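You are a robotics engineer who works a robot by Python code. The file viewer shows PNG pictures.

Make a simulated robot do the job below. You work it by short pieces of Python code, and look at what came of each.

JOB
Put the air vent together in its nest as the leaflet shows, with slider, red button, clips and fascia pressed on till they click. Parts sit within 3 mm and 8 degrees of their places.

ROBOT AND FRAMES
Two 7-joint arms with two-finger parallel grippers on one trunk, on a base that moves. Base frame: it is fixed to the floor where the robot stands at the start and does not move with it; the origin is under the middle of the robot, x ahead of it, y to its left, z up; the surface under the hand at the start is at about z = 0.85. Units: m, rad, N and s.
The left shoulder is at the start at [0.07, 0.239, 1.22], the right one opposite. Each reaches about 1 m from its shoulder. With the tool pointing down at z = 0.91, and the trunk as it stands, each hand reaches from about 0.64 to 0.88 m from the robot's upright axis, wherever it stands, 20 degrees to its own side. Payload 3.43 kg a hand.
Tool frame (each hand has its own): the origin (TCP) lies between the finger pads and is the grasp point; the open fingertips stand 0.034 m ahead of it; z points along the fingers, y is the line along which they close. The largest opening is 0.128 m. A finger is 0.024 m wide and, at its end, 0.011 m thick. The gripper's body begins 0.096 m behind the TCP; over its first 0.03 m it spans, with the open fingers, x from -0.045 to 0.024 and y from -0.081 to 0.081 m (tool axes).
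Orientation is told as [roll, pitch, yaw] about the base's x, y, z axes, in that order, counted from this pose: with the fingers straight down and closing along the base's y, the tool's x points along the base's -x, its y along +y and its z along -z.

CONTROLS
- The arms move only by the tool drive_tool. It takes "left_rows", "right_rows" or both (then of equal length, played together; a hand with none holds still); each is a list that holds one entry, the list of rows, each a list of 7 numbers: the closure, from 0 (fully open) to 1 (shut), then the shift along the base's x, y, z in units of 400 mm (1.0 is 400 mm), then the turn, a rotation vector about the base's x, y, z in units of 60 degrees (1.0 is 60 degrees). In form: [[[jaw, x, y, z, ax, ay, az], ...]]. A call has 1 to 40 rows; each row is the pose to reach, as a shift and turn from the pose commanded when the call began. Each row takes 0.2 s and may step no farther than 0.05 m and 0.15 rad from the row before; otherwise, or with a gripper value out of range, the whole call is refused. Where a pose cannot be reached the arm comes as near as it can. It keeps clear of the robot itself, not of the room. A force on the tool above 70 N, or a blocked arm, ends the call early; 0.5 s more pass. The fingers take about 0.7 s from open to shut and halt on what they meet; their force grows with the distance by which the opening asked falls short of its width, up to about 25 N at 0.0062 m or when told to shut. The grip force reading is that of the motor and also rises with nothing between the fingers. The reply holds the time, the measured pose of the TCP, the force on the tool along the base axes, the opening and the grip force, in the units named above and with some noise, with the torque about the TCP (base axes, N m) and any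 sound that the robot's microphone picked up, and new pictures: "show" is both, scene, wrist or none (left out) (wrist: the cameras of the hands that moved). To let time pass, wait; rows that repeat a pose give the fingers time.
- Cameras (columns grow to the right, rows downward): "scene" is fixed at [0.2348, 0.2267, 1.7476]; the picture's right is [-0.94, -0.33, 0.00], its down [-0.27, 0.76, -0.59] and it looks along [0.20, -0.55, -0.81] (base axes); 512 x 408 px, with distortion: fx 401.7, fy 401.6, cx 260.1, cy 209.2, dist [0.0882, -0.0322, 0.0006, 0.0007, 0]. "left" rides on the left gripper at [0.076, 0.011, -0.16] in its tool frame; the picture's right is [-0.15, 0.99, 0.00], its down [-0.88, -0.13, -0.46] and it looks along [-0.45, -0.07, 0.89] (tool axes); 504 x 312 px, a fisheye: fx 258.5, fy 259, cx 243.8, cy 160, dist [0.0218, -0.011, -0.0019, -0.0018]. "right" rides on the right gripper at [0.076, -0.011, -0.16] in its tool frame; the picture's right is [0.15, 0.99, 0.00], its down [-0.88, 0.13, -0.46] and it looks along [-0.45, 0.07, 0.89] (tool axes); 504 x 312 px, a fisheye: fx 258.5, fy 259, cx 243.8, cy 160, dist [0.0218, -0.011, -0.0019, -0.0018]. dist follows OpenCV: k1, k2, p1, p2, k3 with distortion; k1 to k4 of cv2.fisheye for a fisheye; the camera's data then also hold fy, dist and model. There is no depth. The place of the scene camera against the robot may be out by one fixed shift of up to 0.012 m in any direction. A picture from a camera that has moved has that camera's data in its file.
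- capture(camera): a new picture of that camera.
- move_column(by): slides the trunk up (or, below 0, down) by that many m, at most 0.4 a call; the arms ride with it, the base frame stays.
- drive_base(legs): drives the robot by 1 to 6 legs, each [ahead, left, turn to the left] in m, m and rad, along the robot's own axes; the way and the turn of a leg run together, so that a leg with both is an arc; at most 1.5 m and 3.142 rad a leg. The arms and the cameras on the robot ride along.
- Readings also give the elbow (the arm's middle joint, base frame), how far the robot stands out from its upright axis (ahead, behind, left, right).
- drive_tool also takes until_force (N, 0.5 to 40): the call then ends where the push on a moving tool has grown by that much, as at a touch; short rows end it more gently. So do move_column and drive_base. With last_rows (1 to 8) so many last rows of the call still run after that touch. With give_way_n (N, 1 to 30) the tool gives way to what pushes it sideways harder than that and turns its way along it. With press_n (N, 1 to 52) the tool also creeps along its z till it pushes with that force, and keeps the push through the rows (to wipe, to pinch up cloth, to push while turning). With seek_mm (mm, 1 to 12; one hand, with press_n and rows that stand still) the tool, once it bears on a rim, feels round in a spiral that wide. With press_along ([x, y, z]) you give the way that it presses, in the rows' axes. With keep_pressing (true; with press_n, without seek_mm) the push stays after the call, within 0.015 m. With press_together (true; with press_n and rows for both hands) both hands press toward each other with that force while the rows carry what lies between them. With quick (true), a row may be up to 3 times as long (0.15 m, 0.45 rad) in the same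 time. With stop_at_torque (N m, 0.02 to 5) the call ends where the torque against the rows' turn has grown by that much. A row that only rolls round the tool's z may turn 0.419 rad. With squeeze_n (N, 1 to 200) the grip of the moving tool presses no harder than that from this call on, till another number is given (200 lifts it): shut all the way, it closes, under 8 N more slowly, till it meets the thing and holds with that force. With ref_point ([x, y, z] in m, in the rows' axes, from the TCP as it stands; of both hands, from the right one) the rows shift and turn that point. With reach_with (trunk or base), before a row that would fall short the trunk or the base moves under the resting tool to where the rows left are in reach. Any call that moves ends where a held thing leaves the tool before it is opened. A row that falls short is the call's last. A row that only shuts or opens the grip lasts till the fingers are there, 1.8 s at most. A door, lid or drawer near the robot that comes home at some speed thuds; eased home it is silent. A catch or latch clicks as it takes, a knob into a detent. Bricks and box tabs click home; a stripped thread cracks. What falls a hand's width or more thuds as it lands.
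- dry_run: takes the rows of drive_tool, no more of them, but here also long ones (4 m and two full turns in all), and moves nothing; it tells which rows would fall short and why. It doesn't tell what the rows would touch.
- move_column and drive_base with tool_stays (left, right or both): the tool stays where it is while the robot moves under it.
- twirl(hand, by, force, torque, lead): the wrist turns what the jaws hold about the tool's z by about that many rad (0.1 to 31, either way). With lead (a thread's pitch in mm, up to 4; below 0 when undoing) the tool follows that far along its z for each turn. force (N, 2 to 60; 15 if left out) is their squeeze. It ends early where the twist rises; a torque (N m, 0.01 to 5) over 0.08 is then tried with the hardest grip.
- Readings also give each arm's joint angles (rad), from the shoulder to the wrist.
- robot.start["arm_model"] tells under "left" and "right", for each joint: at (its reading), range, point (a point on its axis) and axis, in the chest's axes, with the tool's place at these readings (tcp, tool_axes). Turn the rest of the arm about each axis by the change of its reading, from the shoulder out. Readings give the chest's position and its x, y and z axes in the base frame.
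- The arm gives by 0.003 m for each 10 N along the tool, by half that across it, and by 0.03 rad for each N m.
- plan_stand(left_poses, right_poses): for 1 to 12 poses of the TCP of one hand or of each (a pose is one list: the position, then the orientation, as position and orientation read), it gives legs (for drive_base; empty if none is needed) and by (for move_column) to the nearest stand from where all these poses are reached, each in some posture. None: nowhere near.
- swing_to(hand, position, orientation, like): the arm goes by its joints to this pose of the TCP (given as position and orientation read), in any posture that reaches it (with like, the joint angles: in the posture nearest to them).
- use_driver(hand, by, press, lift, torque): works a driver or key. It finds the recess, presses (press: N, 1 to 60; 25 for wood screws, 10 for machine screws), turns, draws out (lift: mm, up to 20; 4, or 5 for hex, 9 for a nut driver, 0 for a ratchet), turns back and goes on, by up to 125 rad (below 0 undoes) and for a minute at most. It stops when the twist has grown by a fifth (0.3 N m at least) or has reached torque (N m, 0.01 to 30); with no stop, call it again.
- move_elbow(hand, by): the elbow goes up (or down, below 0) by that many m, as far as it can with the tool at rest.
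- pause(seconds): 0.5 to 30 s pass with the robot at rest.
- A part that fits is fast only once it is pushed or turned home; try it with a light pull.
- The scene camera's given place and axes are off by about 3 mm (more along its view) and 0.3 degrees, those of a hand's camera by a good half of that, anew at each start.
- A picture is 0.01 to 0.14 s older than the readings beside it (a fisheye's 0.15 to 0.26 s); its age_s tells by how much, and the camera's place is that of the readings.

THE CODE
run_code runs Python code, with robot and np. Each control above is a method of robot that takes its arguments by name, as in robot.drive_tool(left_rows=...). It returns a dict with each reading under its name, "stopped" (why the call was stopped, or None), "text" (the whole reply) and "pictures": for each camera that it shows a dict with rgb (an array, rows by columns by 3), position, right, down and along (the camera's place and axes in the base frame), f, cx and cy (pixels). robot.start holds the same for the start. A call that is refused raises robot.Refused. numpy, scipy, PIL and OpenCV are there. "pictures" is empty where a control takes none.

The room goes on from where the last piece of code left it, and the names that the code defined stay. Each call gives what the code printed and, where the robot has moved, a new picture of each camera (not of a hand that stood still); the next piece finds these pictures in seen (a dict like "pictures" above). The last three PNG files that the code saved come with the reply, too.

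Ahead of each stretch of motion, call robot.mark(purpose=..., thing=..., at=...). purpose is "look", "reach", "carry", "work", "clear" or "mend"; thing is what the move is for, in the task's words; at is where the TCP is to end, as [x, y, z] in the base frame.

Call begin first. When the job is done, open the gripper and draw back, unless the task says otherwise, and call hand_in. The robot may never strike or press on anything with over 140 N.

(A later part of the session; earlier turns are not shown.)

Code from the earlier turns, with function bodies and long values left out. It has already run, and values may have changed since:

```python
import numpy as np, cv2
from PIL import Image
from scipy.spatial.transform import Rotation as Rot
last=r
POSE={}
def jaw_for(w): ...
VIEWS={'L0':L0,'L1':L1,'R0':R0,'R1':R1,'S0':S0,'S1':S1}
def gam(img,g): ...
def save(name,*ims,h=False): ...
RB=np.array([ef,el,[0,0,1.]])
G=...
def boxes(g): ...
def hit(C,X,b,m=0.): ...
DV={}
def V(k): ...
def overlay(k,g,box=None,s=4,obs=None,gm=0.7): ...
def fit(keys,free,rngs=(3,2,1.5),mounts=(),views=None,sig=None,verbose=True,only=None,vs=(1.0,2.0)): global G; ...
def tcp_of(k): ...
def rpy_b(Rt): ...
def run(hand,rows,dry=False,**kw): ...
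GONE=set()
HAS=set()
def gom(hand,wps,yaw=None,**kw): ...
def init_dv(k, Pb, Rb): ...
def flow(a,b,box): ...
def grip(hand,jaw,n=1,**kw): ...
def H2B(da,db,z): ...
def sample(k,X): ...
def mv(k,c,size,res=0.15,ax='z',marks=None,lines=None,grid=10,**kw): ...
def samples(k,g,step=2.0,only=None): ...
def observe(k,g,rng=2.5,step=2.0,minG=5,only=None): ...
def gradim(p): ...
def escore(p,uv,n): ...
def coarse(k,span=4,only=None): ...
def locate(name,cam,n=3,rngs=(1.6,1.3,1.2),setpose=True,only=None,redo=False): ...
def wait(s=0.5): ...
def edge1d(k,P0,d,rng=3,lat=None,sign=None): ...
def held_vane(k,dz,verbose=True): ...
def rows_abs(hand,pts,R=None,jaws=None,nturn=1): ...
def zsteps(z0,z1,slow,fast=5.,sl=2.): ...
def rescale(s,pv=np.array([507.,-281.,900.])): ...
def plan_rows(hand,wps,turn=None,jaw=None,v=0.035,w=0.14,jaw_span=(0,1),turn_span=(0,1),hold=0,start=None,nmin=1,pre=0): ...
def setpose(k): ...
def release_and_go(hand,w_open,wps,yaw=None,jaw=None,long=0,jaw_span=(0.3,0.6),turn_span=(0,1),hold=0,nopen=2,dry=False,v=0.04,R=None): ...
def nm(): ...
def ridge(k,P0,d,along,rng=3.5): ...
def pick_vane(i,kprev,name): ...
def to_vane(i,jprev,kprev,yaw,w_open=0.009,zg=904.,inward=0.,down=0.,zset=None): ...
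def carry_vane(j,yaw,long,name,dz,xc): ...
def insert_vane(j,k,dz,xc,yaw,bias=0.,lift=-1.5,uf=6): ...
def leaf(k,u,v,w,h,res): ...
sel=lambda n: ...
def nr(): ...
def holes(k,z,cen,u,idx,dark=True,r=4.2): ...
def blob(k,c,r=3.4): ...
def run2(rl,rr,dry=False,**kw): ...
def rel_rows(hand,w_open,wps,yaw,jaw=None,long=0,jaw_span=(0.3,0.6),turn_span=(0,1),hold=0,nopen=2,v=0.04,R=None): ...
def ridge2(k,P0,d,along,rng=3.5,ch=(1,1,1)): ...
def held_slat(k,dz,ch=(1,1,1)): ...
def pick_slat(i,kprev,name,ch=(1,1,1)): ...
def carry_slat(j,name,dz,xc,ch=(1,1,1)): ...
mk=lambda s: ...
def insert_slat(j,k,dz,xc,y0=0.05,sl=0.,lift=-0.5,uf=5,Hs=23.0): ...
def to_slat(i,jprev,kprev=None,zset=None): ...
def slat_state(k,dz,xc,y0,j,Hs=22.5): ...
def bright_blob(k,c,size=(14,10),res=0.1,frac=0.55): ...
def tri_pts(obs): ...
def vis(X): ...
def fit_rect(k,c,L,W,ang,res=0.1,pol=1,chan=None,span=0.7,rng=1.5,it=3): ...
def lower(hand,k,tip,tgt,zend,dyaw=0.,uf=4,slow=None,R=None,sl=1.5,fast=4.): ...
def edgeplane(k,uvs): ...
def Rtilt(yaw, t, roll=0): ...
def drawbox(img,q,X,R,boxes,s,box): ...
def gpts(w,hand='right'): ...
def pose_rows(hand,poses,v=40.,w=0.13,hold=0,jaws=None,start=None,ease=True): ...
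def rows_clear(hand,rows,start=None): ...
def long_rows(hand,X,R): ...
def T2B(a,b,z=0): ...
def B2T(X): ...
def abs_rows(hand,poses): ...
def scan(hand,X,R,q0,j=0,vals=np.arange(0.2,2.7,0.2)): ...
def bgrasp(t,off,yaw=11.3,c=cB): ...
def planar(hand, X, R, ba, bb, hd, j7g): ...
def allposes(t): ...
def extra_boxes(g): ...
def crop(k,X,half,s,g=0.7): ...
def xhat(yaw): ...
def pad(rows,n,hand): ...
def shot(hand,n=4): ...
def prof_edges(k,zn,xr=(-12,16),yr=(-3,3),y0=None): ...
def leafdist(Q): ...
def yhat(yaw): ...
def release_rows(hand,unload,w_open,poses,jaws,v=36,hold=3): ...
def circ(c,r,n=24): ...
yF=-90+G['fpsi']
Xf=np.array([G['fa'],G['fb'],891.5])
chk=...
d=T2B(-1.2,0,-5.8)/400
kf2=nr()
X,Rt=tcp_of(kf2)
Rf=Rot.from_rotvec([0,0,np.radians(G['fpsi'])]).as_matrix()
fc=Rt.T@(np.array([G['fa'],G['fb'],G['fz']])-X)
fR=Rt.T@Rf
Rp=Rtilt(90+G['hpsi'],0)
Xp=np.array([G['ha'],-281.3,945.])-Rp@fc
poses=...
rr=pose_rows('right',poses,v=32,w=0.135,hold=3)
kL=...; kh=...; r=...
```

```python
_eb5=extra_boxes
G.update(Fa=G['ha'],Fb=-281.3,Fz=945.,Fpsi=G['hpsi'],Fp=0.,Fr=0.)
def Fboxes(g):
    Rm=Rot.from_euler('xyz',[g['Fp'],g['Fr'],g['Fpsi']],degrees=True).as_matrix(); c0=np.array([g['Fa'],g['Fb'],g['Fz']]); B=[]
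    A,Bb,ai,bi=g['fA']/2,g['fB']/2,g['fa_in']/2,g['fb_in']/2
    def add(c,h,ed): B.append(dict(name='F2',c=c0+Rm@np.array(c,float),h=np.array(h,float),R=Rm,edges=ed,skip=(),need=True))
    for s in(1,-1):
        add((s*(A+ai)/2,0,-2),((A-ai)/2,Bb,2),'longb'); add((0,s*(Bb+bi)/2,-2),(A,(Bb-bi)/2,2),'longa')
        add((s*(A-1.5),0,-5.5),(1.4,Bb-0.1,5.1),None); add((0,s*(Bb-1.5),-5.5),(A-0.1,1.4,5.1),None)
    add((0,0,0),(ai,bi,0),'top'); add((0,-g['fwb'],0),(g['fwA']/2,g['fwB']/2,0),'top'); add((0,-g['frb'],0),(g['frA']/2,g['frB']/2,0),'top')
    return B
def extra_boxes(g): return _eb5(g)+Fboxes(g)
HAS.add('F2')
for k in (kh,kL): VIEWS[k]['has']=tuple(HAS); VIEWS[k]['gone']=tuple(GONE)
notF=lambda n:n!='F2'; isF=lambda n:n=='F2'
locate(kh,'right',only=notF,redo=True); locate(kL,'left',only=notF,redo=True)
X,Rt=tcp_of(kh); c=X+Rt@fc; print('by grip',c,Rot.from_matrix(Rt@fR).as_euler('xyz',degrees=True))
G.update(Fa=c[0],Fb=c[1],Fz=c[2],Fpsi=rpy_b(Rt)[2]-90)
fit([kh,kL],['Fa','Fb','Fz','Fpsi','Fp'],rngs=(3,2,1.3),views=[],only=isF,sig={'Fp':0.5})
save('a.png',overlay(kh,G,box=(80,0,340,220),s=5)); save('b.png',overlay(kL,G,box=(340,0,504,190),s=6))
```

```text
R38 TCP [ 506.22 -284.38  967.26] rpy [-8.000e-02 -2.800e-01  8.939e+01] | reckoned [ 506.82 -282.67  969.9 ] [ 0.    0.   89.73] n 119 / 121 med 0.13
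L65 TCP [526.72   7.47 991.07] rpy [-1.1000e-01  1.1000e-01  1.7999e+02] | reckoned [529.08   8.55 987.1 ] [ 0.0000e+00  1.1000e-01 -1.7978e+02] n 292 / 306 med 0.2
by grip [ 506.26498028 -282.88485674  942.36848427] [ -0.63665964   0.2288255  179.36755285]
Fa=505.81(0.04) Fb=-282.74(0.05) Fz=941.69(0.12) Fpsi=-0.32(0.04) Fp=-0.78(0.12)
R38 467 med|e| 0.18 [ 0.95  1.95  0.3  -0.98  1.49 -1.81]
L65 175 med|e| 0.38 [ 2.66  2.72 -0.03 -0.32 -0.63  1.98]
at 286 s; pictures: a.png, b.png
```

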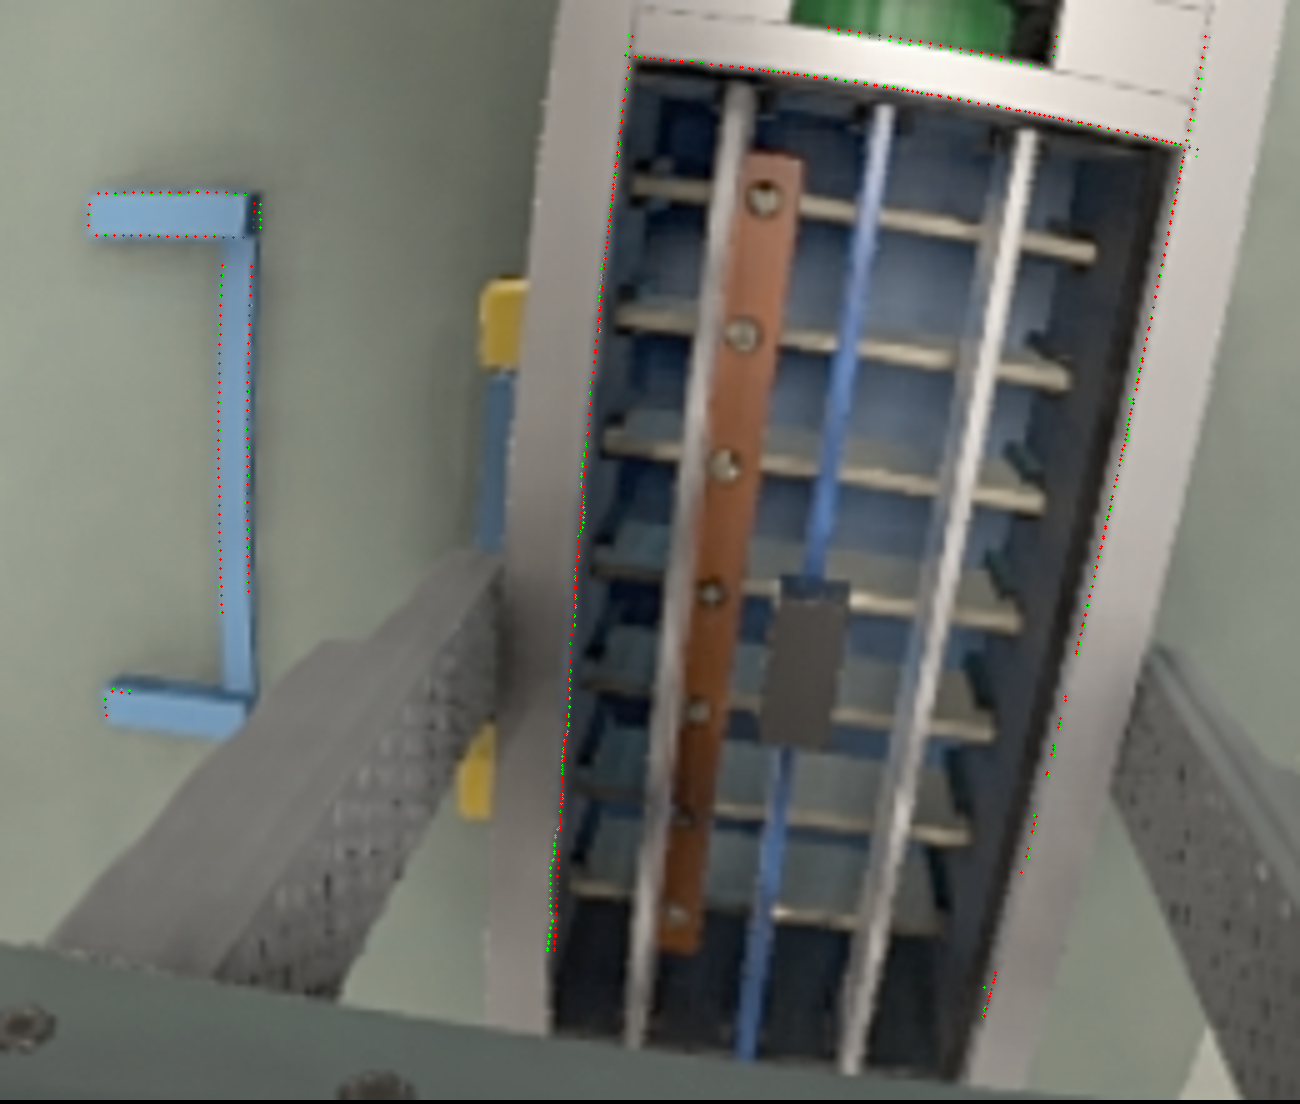

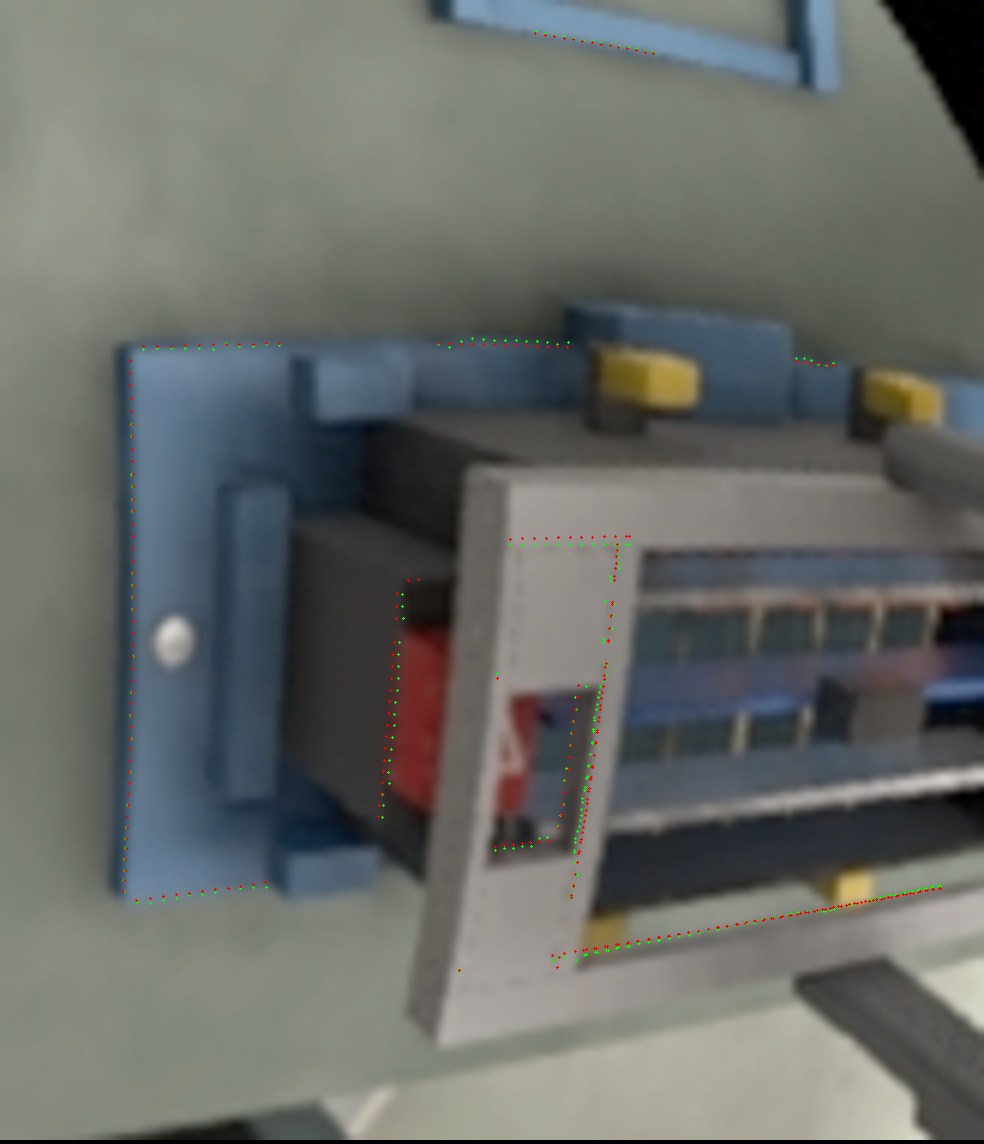

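```python
_hit0=hit
def hit(C,X,b,m=0.):
    if b.get('ghost'): return np.zeros(len(X),bool)
    return _hit0(C,X,b,m)
def Fboxes(g):
    Rm=Rot.from_euler('xyz',[g['Fp'],g['Fr'],g['Fpsi']],degrees=True).as_matrix(); c0=np.array([g['Fa'],g['Fb'],g['Fz']]); B=[]
    A,Bb,ai,bi=g['fA']/2,g['fB']/2,g['fa_in']/2,g['fb_in']/2
    def add(c,h,ed,gh=False,skip=()): B.append(dict(name='F2',c=c0+Rm@np.array(c,float),h=np.array(h,float),R=Rm,edges=ed,skip=skip,need=True,ghost=gh))
    for s in(1,-1):
        add((s*(A+ai)/2,0,-2),((A-ai)/2,Bb,2),'none'); add((0,s*(Bb+bi)/2,-2),(A,(Bb-bi)/2,2),'none')
        add((s*(A-1.5),0,-5.5),(1.4,Bb-0.1,5.1),'none'); add((0,s*(Bb-1.5),-5.5),(A-0.1,1.4,5.1),'none')
    add((0,0,0.01),(A,Bb,0),'top',True); add((0,0,0.01),(ai,bi,0),'top',True); add((0,-g['fwb'],0.01),(g['fwA']/2,g['fwB']/2,0),'top',True); add((0,-g['frb'],0.01),(g['frA']/2,g['frB']/2,0),'top',True)
    return B
def Ffit(kh,kL=None,init=True):
    for k in (kh,kL):
        if k: VIEWS[k]['has']=tuple(HAS); VIEWS[k]['gone']=tuple(GONE)
    locate(kh,'right',only=notF,redo=True)
    X,Rt=tcp_of(kh); c=X+Rt@fc; e=Rot.from_matrix(Rt@fR@np.diag([-1,-1,1.])).as_euler('xyz',degrees=True); print('by grip',c.round(2),e.round(2))
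    G.update(Fa=c[0],Fb=c[1],Fz=c[2],Fp=e[0],Fr=e[1],Fpsi=e[2])
    fit([kh],['Fa','Fb','Fz','Fpsi','Fp'],rngs=(2,1.5,1.3),views=[],only=isF,sig={'Fp':0.5})
Ffit(kh)
locate(kL,'left',only=notF,redo=True)
save('a.png',overlay(kh,G,box=(80,0,340,220),s=5)); save('b.png',overlay(kL,G,box=(340,0,504,190),s=6))
```

```text
R38 TCP [ 504.23 -283.37  968.91] rpy [-0.43 -0.09 89.33] | reckoned [ 506.82 -282.67  969.9 ] [ 0.    0.   89.73] n 1242 / 1297 med 0.32
by grip [ 504.42 -281.96  944.01] [ 0.45 -0.58 -0.69]
Fa=504.23(0.06) Fb=-281.93(0.07) Fz=944.02(0.26) Fpsi=-0.55(0.06) Fp=0.49(0.22)
R38 378 med|e| 0.25 [ 3.73  4.57 -0.55  3.19 -3.84 -3.46]
L65 TCP [526.95   7.26 991.01] rpy [-1.8000e-01 -1.0000e-02 -1.7999e+02] | reckoned [529.08   8.55 987.1 ] [ 0.0000e+00  1.1000e-01 -1.7978e+02] n 726 / 794 med 0.22
at 286 s; pictures: a.png, b.png
```

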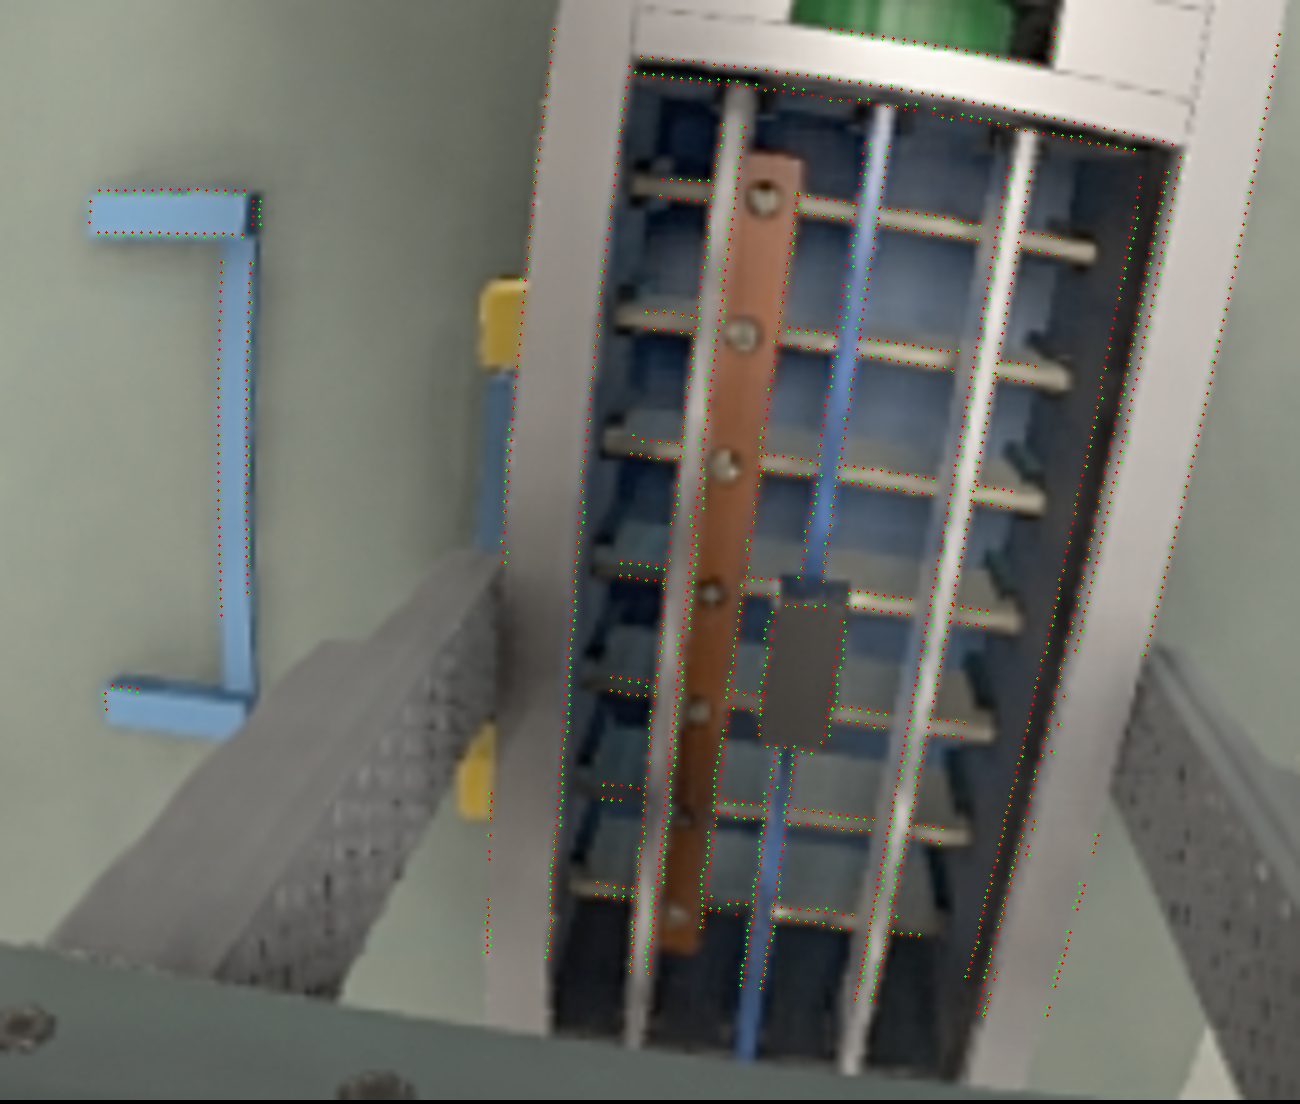

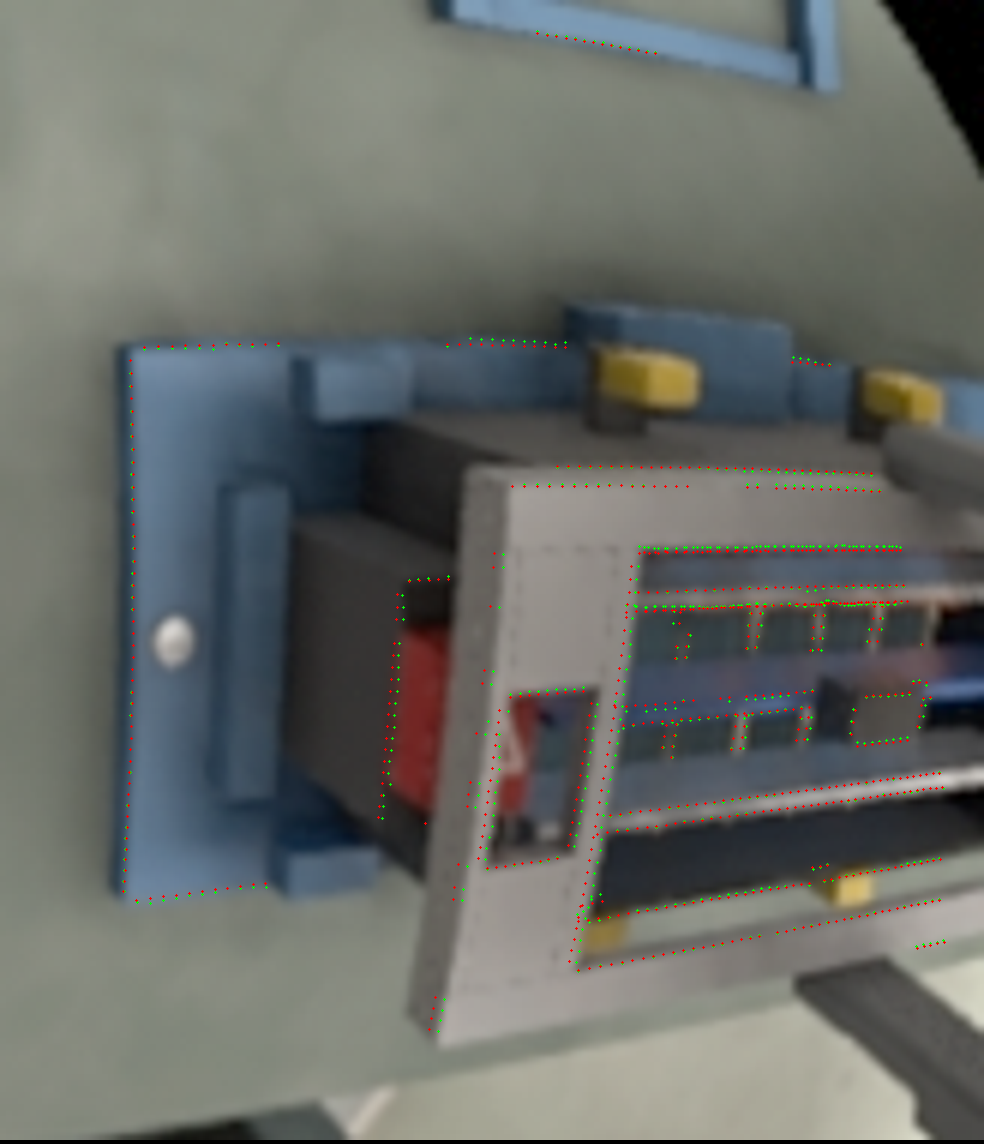

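```python
fit([kh,kL],['Fa','Fb','Fz','Fpsi','Fp','Fr'],rngs=(1.8,1.4,1.2),sig={'Fp':0.5,'Fr':0.5},vs=(3,3))
X,Rt=tcp_of(kh); print(X,rpy_b(Rt),X+Rt@fc, last['right_orientation'])
for k in ['R35','L64','L63','R34']: print(k,DV[k].round(1))
```

```text
Fa=504.51(0.07) Fb=-282.19(0.10) Fz=944.29(0.18) Fpsi=-0.70(0.05) Fp=1.17(0.10) Fr=-0.41(0.21)
R38 1711 med|e| 0.30 [ 3.77  3.81 -0.59  0.27 -4.13 -4.12]
L65 953 med|e| 0.22 [ 2.73  2.84  0.35  0.21 -0.75  1.13]
[ 504.27270633 -283.59476919  968.80781567] [-0.43263802 -0.26168618 89.36192191] [ 504.47207883 -282.10976275  943.91970977] [-0.002, -0.005, 1.261]
R35 [ 0.9 -0.8 -0.4 -6.  -0.  -2.8]
L64 [ 3.3  1.7  1.9 -4.3 -5.1  3.1]
L63 [ 1.4  0.2  0.8 -7.3 -0.6 -2.8]
R34 [ 0.9 -0.9  0.3 -5.5 -0.8 -1.7]
at 286 s; pictures: none, as the robot has not moved
```

```python
def Fmove(k,dF,drot,zs,hold=0,**kw):
    X,Rt=tcp_of(k); setpose(k); dR=Rot.from_euler('xyz',drot,degrees=True).as_matrix()
    c=X+Rt@fc+np.array([dF[0],dF[1],0]); Xn=c-dR@Rt@fc
    pts=[(Xn[0],Xn[1],Xn[2]+z) for z in zs]; pts+=[pts[-1]]*hold
    return run('right',rows_abs('right',pts,RB.T@dR@RB@POSE['right'][1]),**kw)
r=Fmove(kh,(2.35,0.8),(-0.75,0.45,0.38),[-0.5,-3,-6,-8],hold=3,until_force=4)
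kh=shot('right',5); kL=shot('left',5)
Ffit(kh); DV[kL]=DV['L65'].copy(); locate(kL,'left',only=notF,redo=True)
fit([kh,kL],['Fa','Fb','Fz','Fpsi','Fp','Fr'],rngs=(1.8,1.4,1.2),sig={'Fp':0.5,'Fr':0.5},vs=(3,3))
X,Rt=tcp_of(kh); print(X,rpy_b(Rt),X+Rt@fc, last['right_orientation'])
save('a.png',overlay(kh,G,box=(150,0,350,120),s=6)); save('b.png',overlay(kL,G,box=(380,40,504,190),s=7))
```

```text
t=288.0 right bench=[ 0.5109 -0.2835  0.9598] rp=[0.008 0.015] yaw=90.09 F=[-0.3  0.2 -1.9] M=[-0.01 -0.    0.  ] w=0.0997 g=25.2 stop=None
   > left_mean force: [0.22, -0.23, 0.02]
   > right_mean force: [0.07, 0.07, -0.63]
   > right joints allow a turn about the tool's z of: [5.934, 0.0]
R39 TCP [ 507.63 -282.    960.32] rpy [9.00e-02 7.90e-01 9.01e+01] | reckoned [ 506.83 -282.47  960.83] [ 0.31  0.68 89.82] n 1229 / 1407 med 0.35
by grip [ 507.59 -280.97  935.41] [-0.43 -0.06  0.08]
Fa=507.46(0.05) Fb=-280.97(0.07) Fz=935.54(0.20) Fpsi=0.17(0.05) Fp=-0.33(0.18)
R39 416 med|e| 0.22 [ 3.32  4.11  1.39  2.02 -6.45 -1.45]
L66 TCP [526.57   7.05 990.79] rpy [-2.3000e-01  7.0000e-02 -1.7994e+02] | reckoned [526.95   7.26 991.01] [-9.0000e-02  5.0000e-02 -1.7995e+02] n 708 / 774 med 0.19
Fa=507.44(0.06) Fb=-281.12(0.10) Fz=936.31(0.17) Fpsi=0.08(0.04) Fp=-0.08(0.11) Fr=-0.19(0.21)
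R39 1541 med|e| 0.28 [ 3.15  4.46  0.85  2.8  -5.19 -0.71]
L66 1000 med|e| 0.20 [ 2.99  2.86  0.58  0.07 -1.47  0.27]
[ 507.59153564 -282.06822301  960.90176814] [ 0.16232121  0.84585815 90.09540596] [ 507.5141725  -281.06256633  935.9890108 ] [0.008, 0.015, 1.274]
at 288 s; pictures: scene, right, a.png, b.png
```

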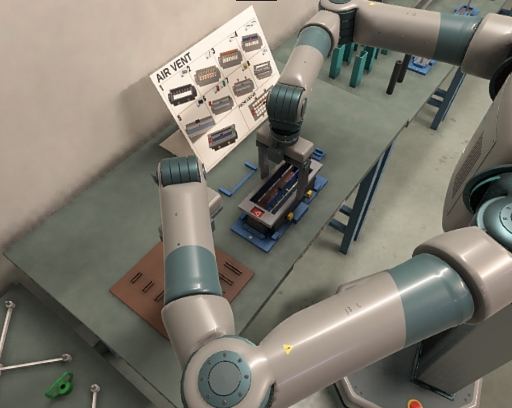

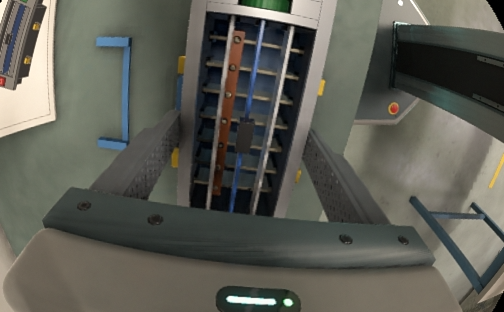

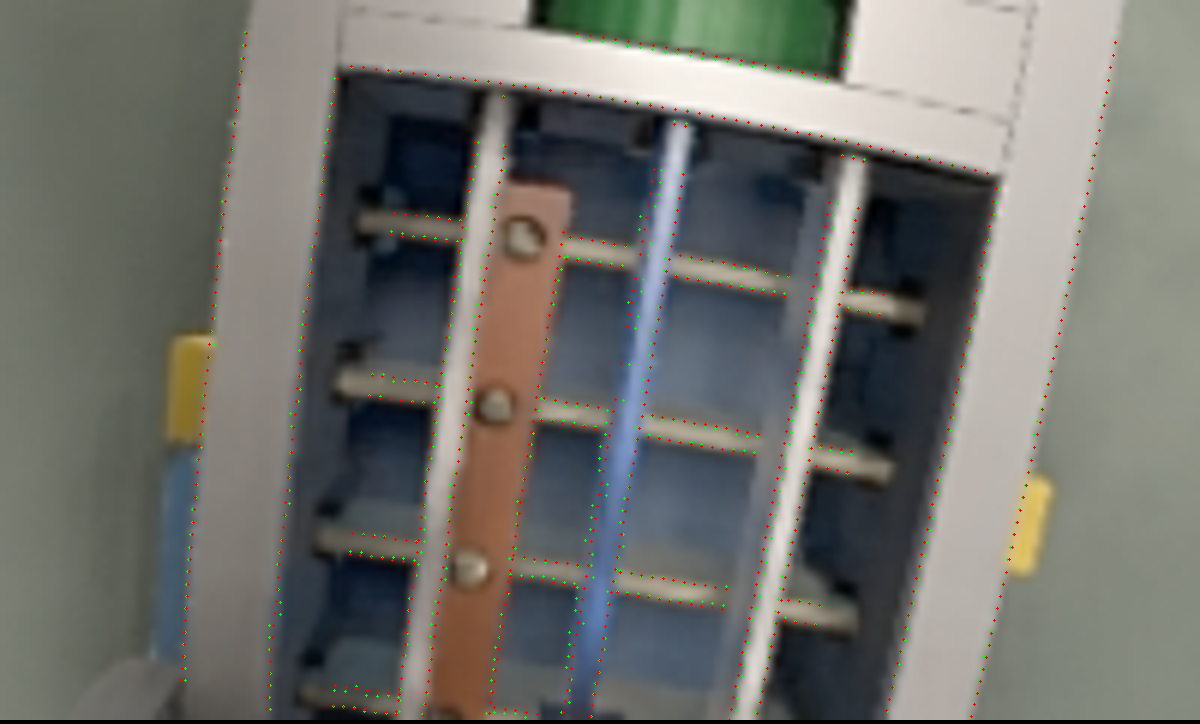

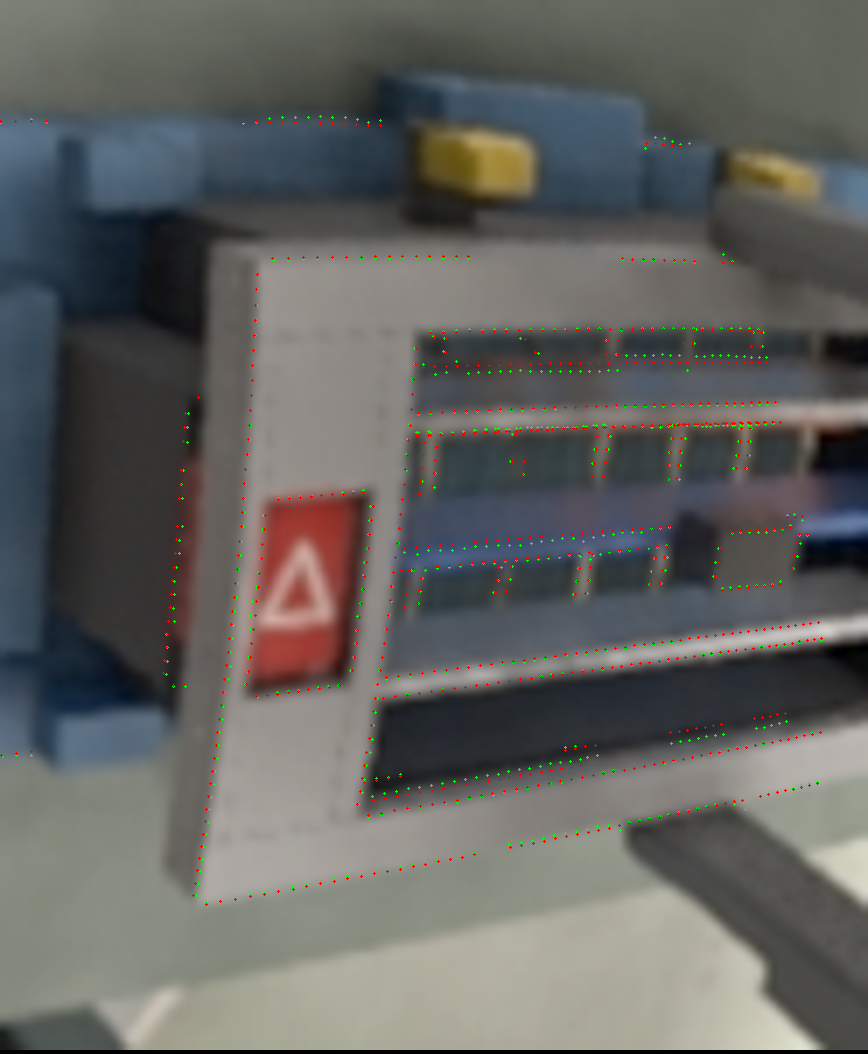

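```python
robot.mark(purpose='work',thing='fascia',at=[float(x) for x in T2B(507,-282.2,949)/1000])
dzr=X[2]-B2T(np.array(last['right_position']))[2]*1000
r=Fmove(kh,(-0.6,-0.1),(0,0,-0.25),[-0.5]+[-z for z in np.arange(2,18,1.5)],until_force=5)
print('top z',B2T(np.array(r['right_position']))[2]*1000+dzr-24.9)
kh=shot('right',5); kL=shot('left',5)
Ffit(kh); DV[kL]=DV['L65'].copy(); locate(kL,'left',only=notF,redo=True)
fit([kh,kL],['Fa','Fb','Fz','Fpsi','Fp','Fr'],rngs=(1.8,1.4,1.2),sig={'Fp':0.5,'Fr':0.5},vs=(3,3))
X,Rt=tcp_of(kh); print(X,rpy_b(Rt),X+Rt@fc, last['right_orientation'])
save('a.png',overlay(kh,G,box=(150,0,350,120),s=6)); save('b.png',overlay(kL,G,box=(380,40,504,190),s=7))
```

```text
t=290.6 right bench=[ 0.5094 -0.2836  0.9505] rp=[0.005 0.007] yaw=89.64 F=[-0.9  3.2 -1.1] M=[-0.13 -0.04 -0.03] w=0.0997 g=24.9 stop=stopped in row 10 (right hand): the force on the tool changed by as much as was asked; the commanded pose now lies on the row's line, as far along as the tool got
   > right joints allow a turn about the tool's z of: [5.934, -0.175]
   > heard: snap
   > stopped in row 10 (right hand): the force on the tool changed by as much as was asked; the commanded pose now lies on the row's line, as far along as the tool got
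top z 926.7017681401089
R40 TCP [ 506.61 -282.67  951.39] rpy [-7.000e-02  6.500e-01  8.965e+01] | reckoned [ 509.42 -283.65  950.5 ] [ 0.27  0.73 89.79] n 1140 / 1257 med 0.32
by grip [ 506.64 -281.58  926.48] [-0.3  -0.22 -0.37]
Fa=506.49(0.04) Fb=-281.61(0.07) Fz=926.68(0.18) Fpsi=-0.25(0.04) Fp=-0.21(0.17)
R40 419 med|e| 0.23 [ 3.39  3.6  -1.23  5.11 -5.98 -1.17]
L67 TCP [526.47   7.38 990.54] rpy [-2.5000e-01  1.2000e-01 -1.7999e+02] | reckoned [526.57   7.05 990.79] [-1.6000e-01  6.0000e-02 -1.7994e+02] n 680 / 714 med 0.19
Fa=506.58(0.06) Fb=-281.69(0.09) Fz=926.64(0.17) Fpsi=-0.43(0.04) Fp=0.22(0.11) Fr=-0.60(0.21)
R40 1536 med|e| 0.30 [ 3.68  3.14 -1.02  3.56 -7.84 -0.16]
L67 958 med|e| 0.20 [ 3.1   2.88  0.54  1.34 -2.73  1.45]
[ 506.64589456 -282.72769687  951.10502359] [-0.12720233  0.55247207 89.54948785] [ 506.70491511 -281.59478908  926.19767838] [0.005, 0.007, 1.266]
at 291 s; pictures: scene, right, a.png, b.png
```

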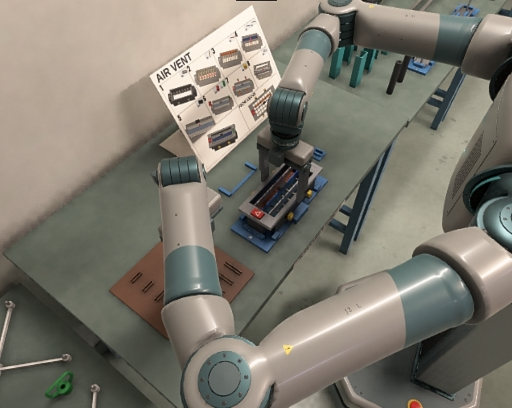

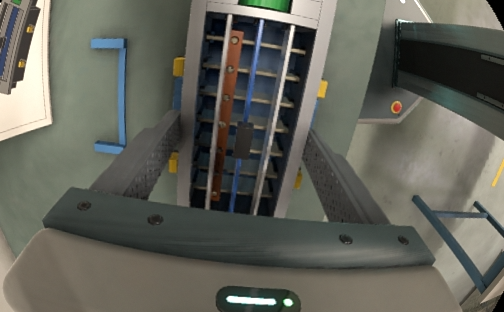

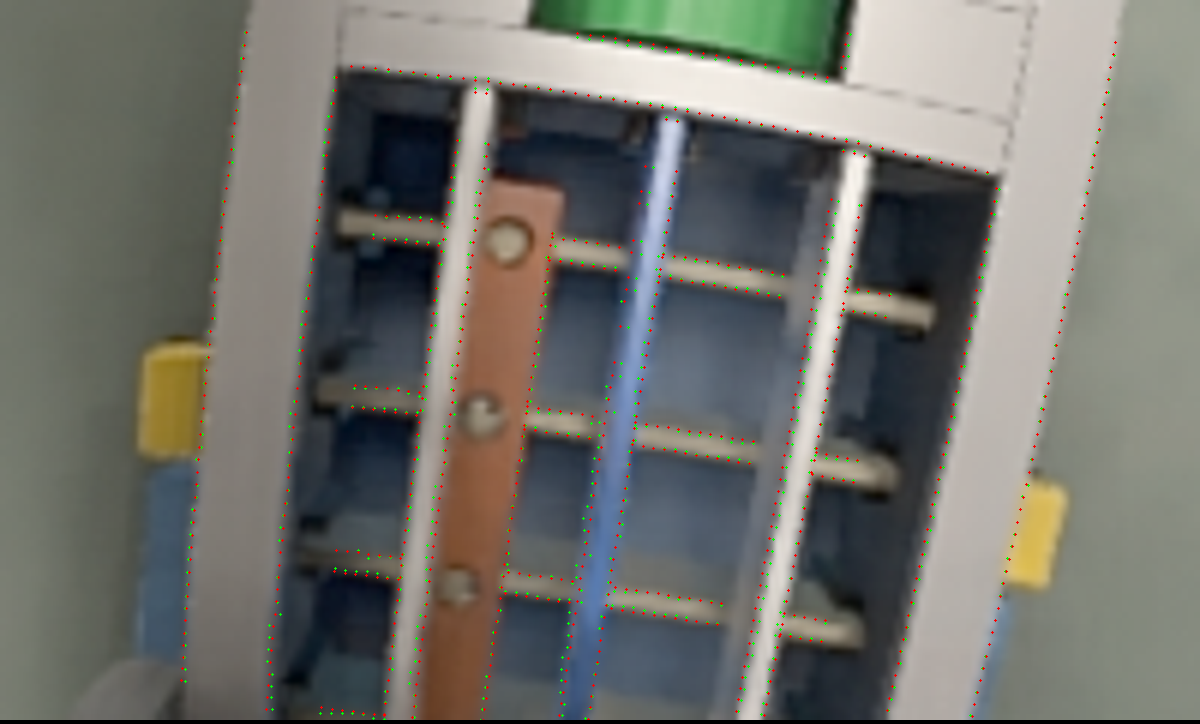

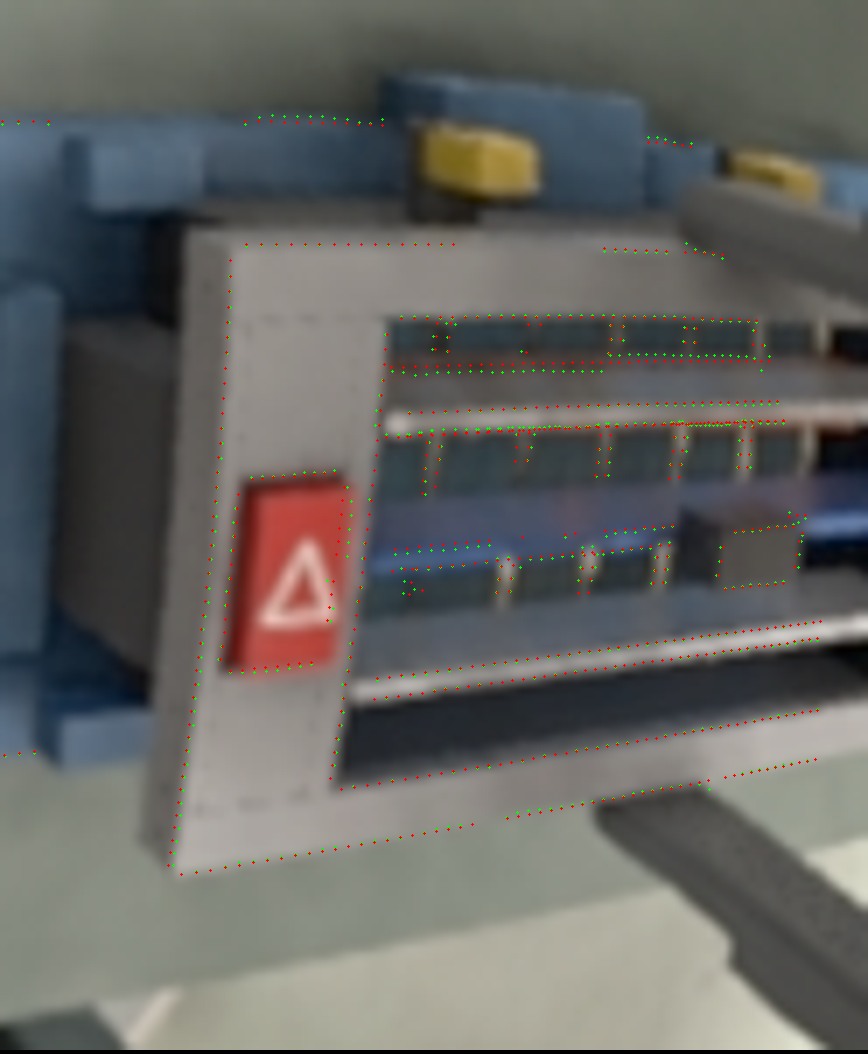

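```python
r=run('right',[[1,0,0,0,0,0,0]]*7,press_n=25)
print('top z',B2T(np.array(r['right_position']))[2]*1000+dzr-24.9)
kh=shot('right',5); kL=shot('left',5)
Ffit(kh); DV[kL]=DV['L65'].copy(); locate(kL,'left',only=notF,redo=True)
fit([kh,kL],['Fa','Fb','Fz','Fpsi','Fp','Fr'],rngs=(1.8,1.4,1.2),sig={'Fp':0.5,'Fr':0.5},vs=(3,3))
X,Rt=tcp_of(kh); print(X,rpy_b(Rt),X+Rt@fc, last['right_orientation'])
```

```text
t=292.1 right bench=[ 0.5092 -0.2836  0.9503] rp=[0.002 0.007] yaw=89.64 F=[-4.2  3.9 22.3] M=[-0.02 -0.23  0.02] w=0.0997 g=24.9 stop=None
   > left_mean force: [0.04, -0.05, 0.04]
   > right_mean force: [-1.39, 3.42, 19.59]
   > right joints allow a turn about the tool's z of: [5.934, -0.175]
top z 926.501768140109
R41 TCP [ 506.63 -282.74  951.23] rpy [-0.11  0.55 89.57] | reckoned [ 509.2  -283.61  950.3 ] [ 0.1   0.69 89.68] n 1132 / 1237 med 0.33
by grip [ 506.68 -281.6   926.33] [-0.2  -0.26 -0.45]
Fa=506.53(0.04) Fb=-281.64(0.07) Fz=926.55(0.19) Fpsi=-0.33(0.04) Fp=-0.11(0.18)
R41 416 med|e| 0.23 [ 3.04  3.76 -0.07  4.6  -3.85  0.35]
L68 TCP [525.6    7.13 990.72] rpy [  -0.19    0.19 -179.97] | reckoned [526.47   7.38 990.54] [-2.0000e-01  9.0000e-02 -1.7998e+02] n 692 / 713 med 0.19
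Fa=506.59(0.06) Fb=-281.68(0.09) Fz=926.54(0.16) Fpsi=-0.45(0.04) Fp=0.24(0.11) Fr=-0.60(0.21)
R41 1546 med|e| 0.30 [ 3.22  3.51  0.12  3.83 -5.04  0.81]
L68 973 med|e| 0.18 [ 2.51  1.6   0.36  1.55 -5.2   0.71]
[ 506.66308422 -282.74819253  951.00307796] [-0.14704311  0.49980077 89.51838153] [ 506.73153288 -281.59249352  926.09680398] [0.002, 0.007, 1.266]
at 292 s; pictures: scene
```

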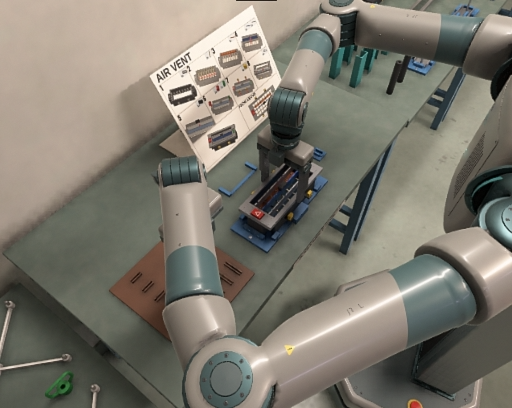

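```python
kLp=kL; khp=kh
r=run('right',[[1,0,0,d/400,0,0,0] for d in(3.5,7,9.5,10.5,10.5,10.5,10.5)])
print('top z',B2T(np.array(r['right_position']))[2]*1000+dzr-24.9)
kh=shot('right',5); kL=shot('left',5)
def upc(k,box,s): 
    x0,y0,x1,y1=box; return np.array(Image.fromarray(gam(VIEWS[k]['rgb'],0.7).astype(np.uint8)[y0:y1,x0:x1]).resize(((x1-x0)*s,(y1-y0)*s),Image.BICUBIC))
save('a.png',upc(kLp,(355,45,504,180),5),upc(kL,(355,45,504,180),5),h=True)
Ffit(kh); X,Rt=tcp_of(kh)
```

```text
t=293.6 right bench=[ 0.5094 -0.2836  0.9505] rp=[0.005 0.007] yaw=89.69 F=[-0.8  4.9 -0.4] M=[ 0.13 -0.19 -0.06] w=0.0997 g=25.3 stop=None
   > left_mean force: [0.0, -0.1, 0.12]
   > right_mean force: [0.02, 4.63, -0.57]
   > right joints allow a turn about the tool's z of: [5.934, -0.175]
top z 926.7017681401089
R42 TCP [ 506.62 -282.74  951.31] rpy [-2.000e-02  5.600e-01  8.961e+01] | reckoned [ 509.42 -283.65  950.5 ] [-0.    0.62 89.6 ] n 1129 / 1238 med 0.32
by grip [ 506.63 -281.62  926.4 ] [-0.21 -0.17 -0.41]
Fa=506.48(0.04) Fb=-281.65(0.07) Fz=926.59(0.18) Fpsi=-0.30(0.04) Fp=-0.14(0.17)
R42 418 med|e| 0.22 [ 4.04  3.47 -0.4   4.98 -5.34 -1.07]
at 294 s; pictures: scene, a.png
```

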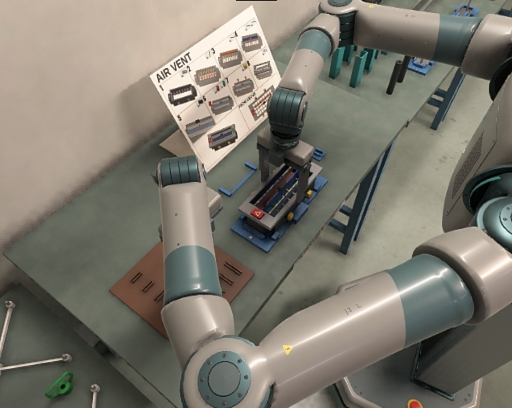

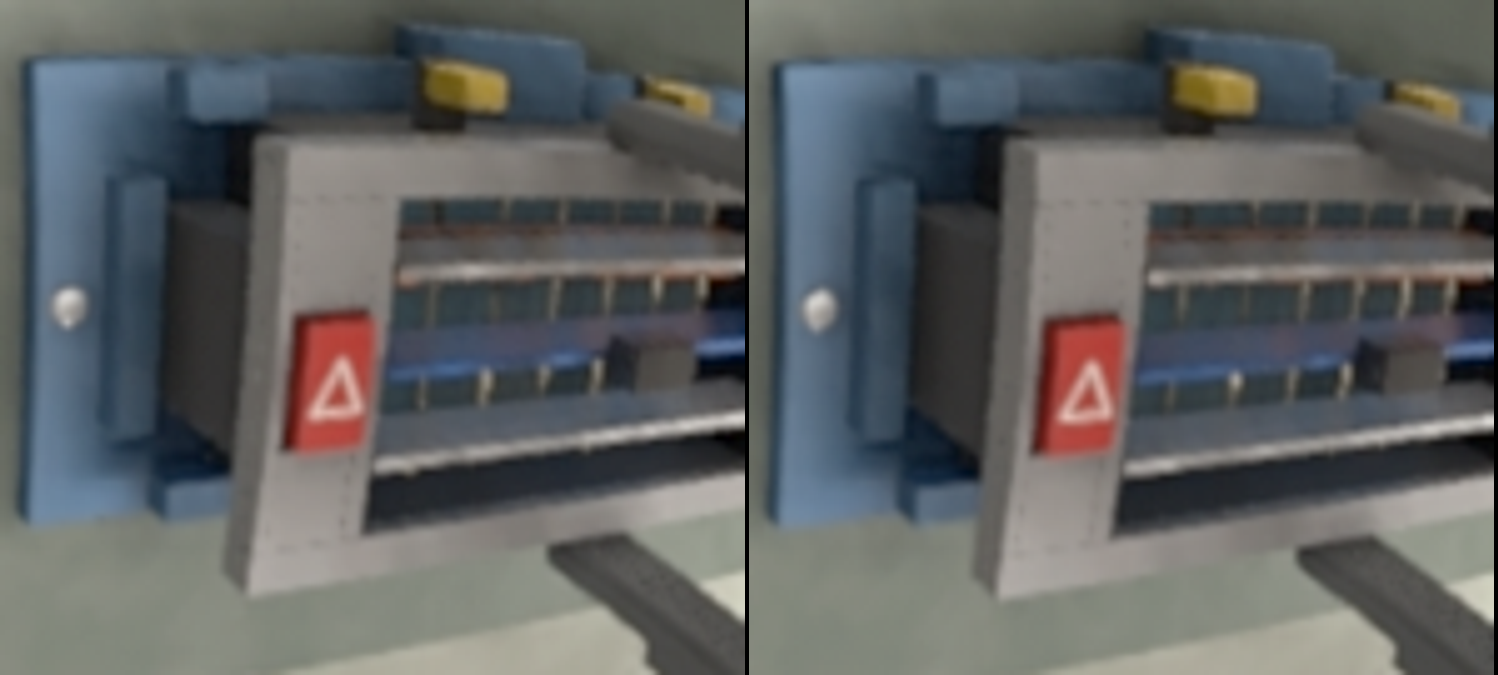

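```python
kLp=kL
r=run('right',[[1,0,0,d/400,0,0,0] for d in(1.5,2.5,2.5,2.5,2.5)],until_force=6)
print('top z',B2T(np.array(r['right_position']))[2]*1000+dzr-24.9)
kh=shot('right',5); kL=shot('left',5)
save('a.png',upc(kLp,(355,45,504,180),5),upc(kL,(355,45,504,180),5),h=True)
Ffit(kh); X,Rt=tcp_of(kh)
```

```text
t=294.8 right bench=[ 0.5097 -0.284   0.951 ] rp=[0.008 0.003] yaw=89.81 F=[-0.8  4.6 -4. ] M=[ 0.31 -0.02  0.  ] w=0.0997 g=24.9 stop=None
   > left_mean force: [0.29, -0.08, 0.32]
   > right_mean force: [1.41, 4.28, -4.56]
   > right joints allow a turn about the tool's z of: [5.934, -0.175]
top z 927.2017681401089
R43 TCP [ 506.63 -282.9   951.36] rpy [3.00e-02 4.40e-01 8.96e+01] | reckoned [ 506.62 -282.74  953.81] [-1.000e-02  5.900e-01  8.961e+01] n 1137 / 1233 med 0.34
by grip [ 506.62 -281.72  926.46] [-0.09 -0.12 -0.42]
Fa=506.48(0.04) Fb=-281.75(0.07) Fz=926.74(0.18) Fpsi=-0.30(0.04) Fp=0.02(0.17)
R43 417 med|e| 0.23 [ 5.17  3.44  1.45  7.68 -8.45 -2.29]
at 295 s; pictures: scene, a.png
```

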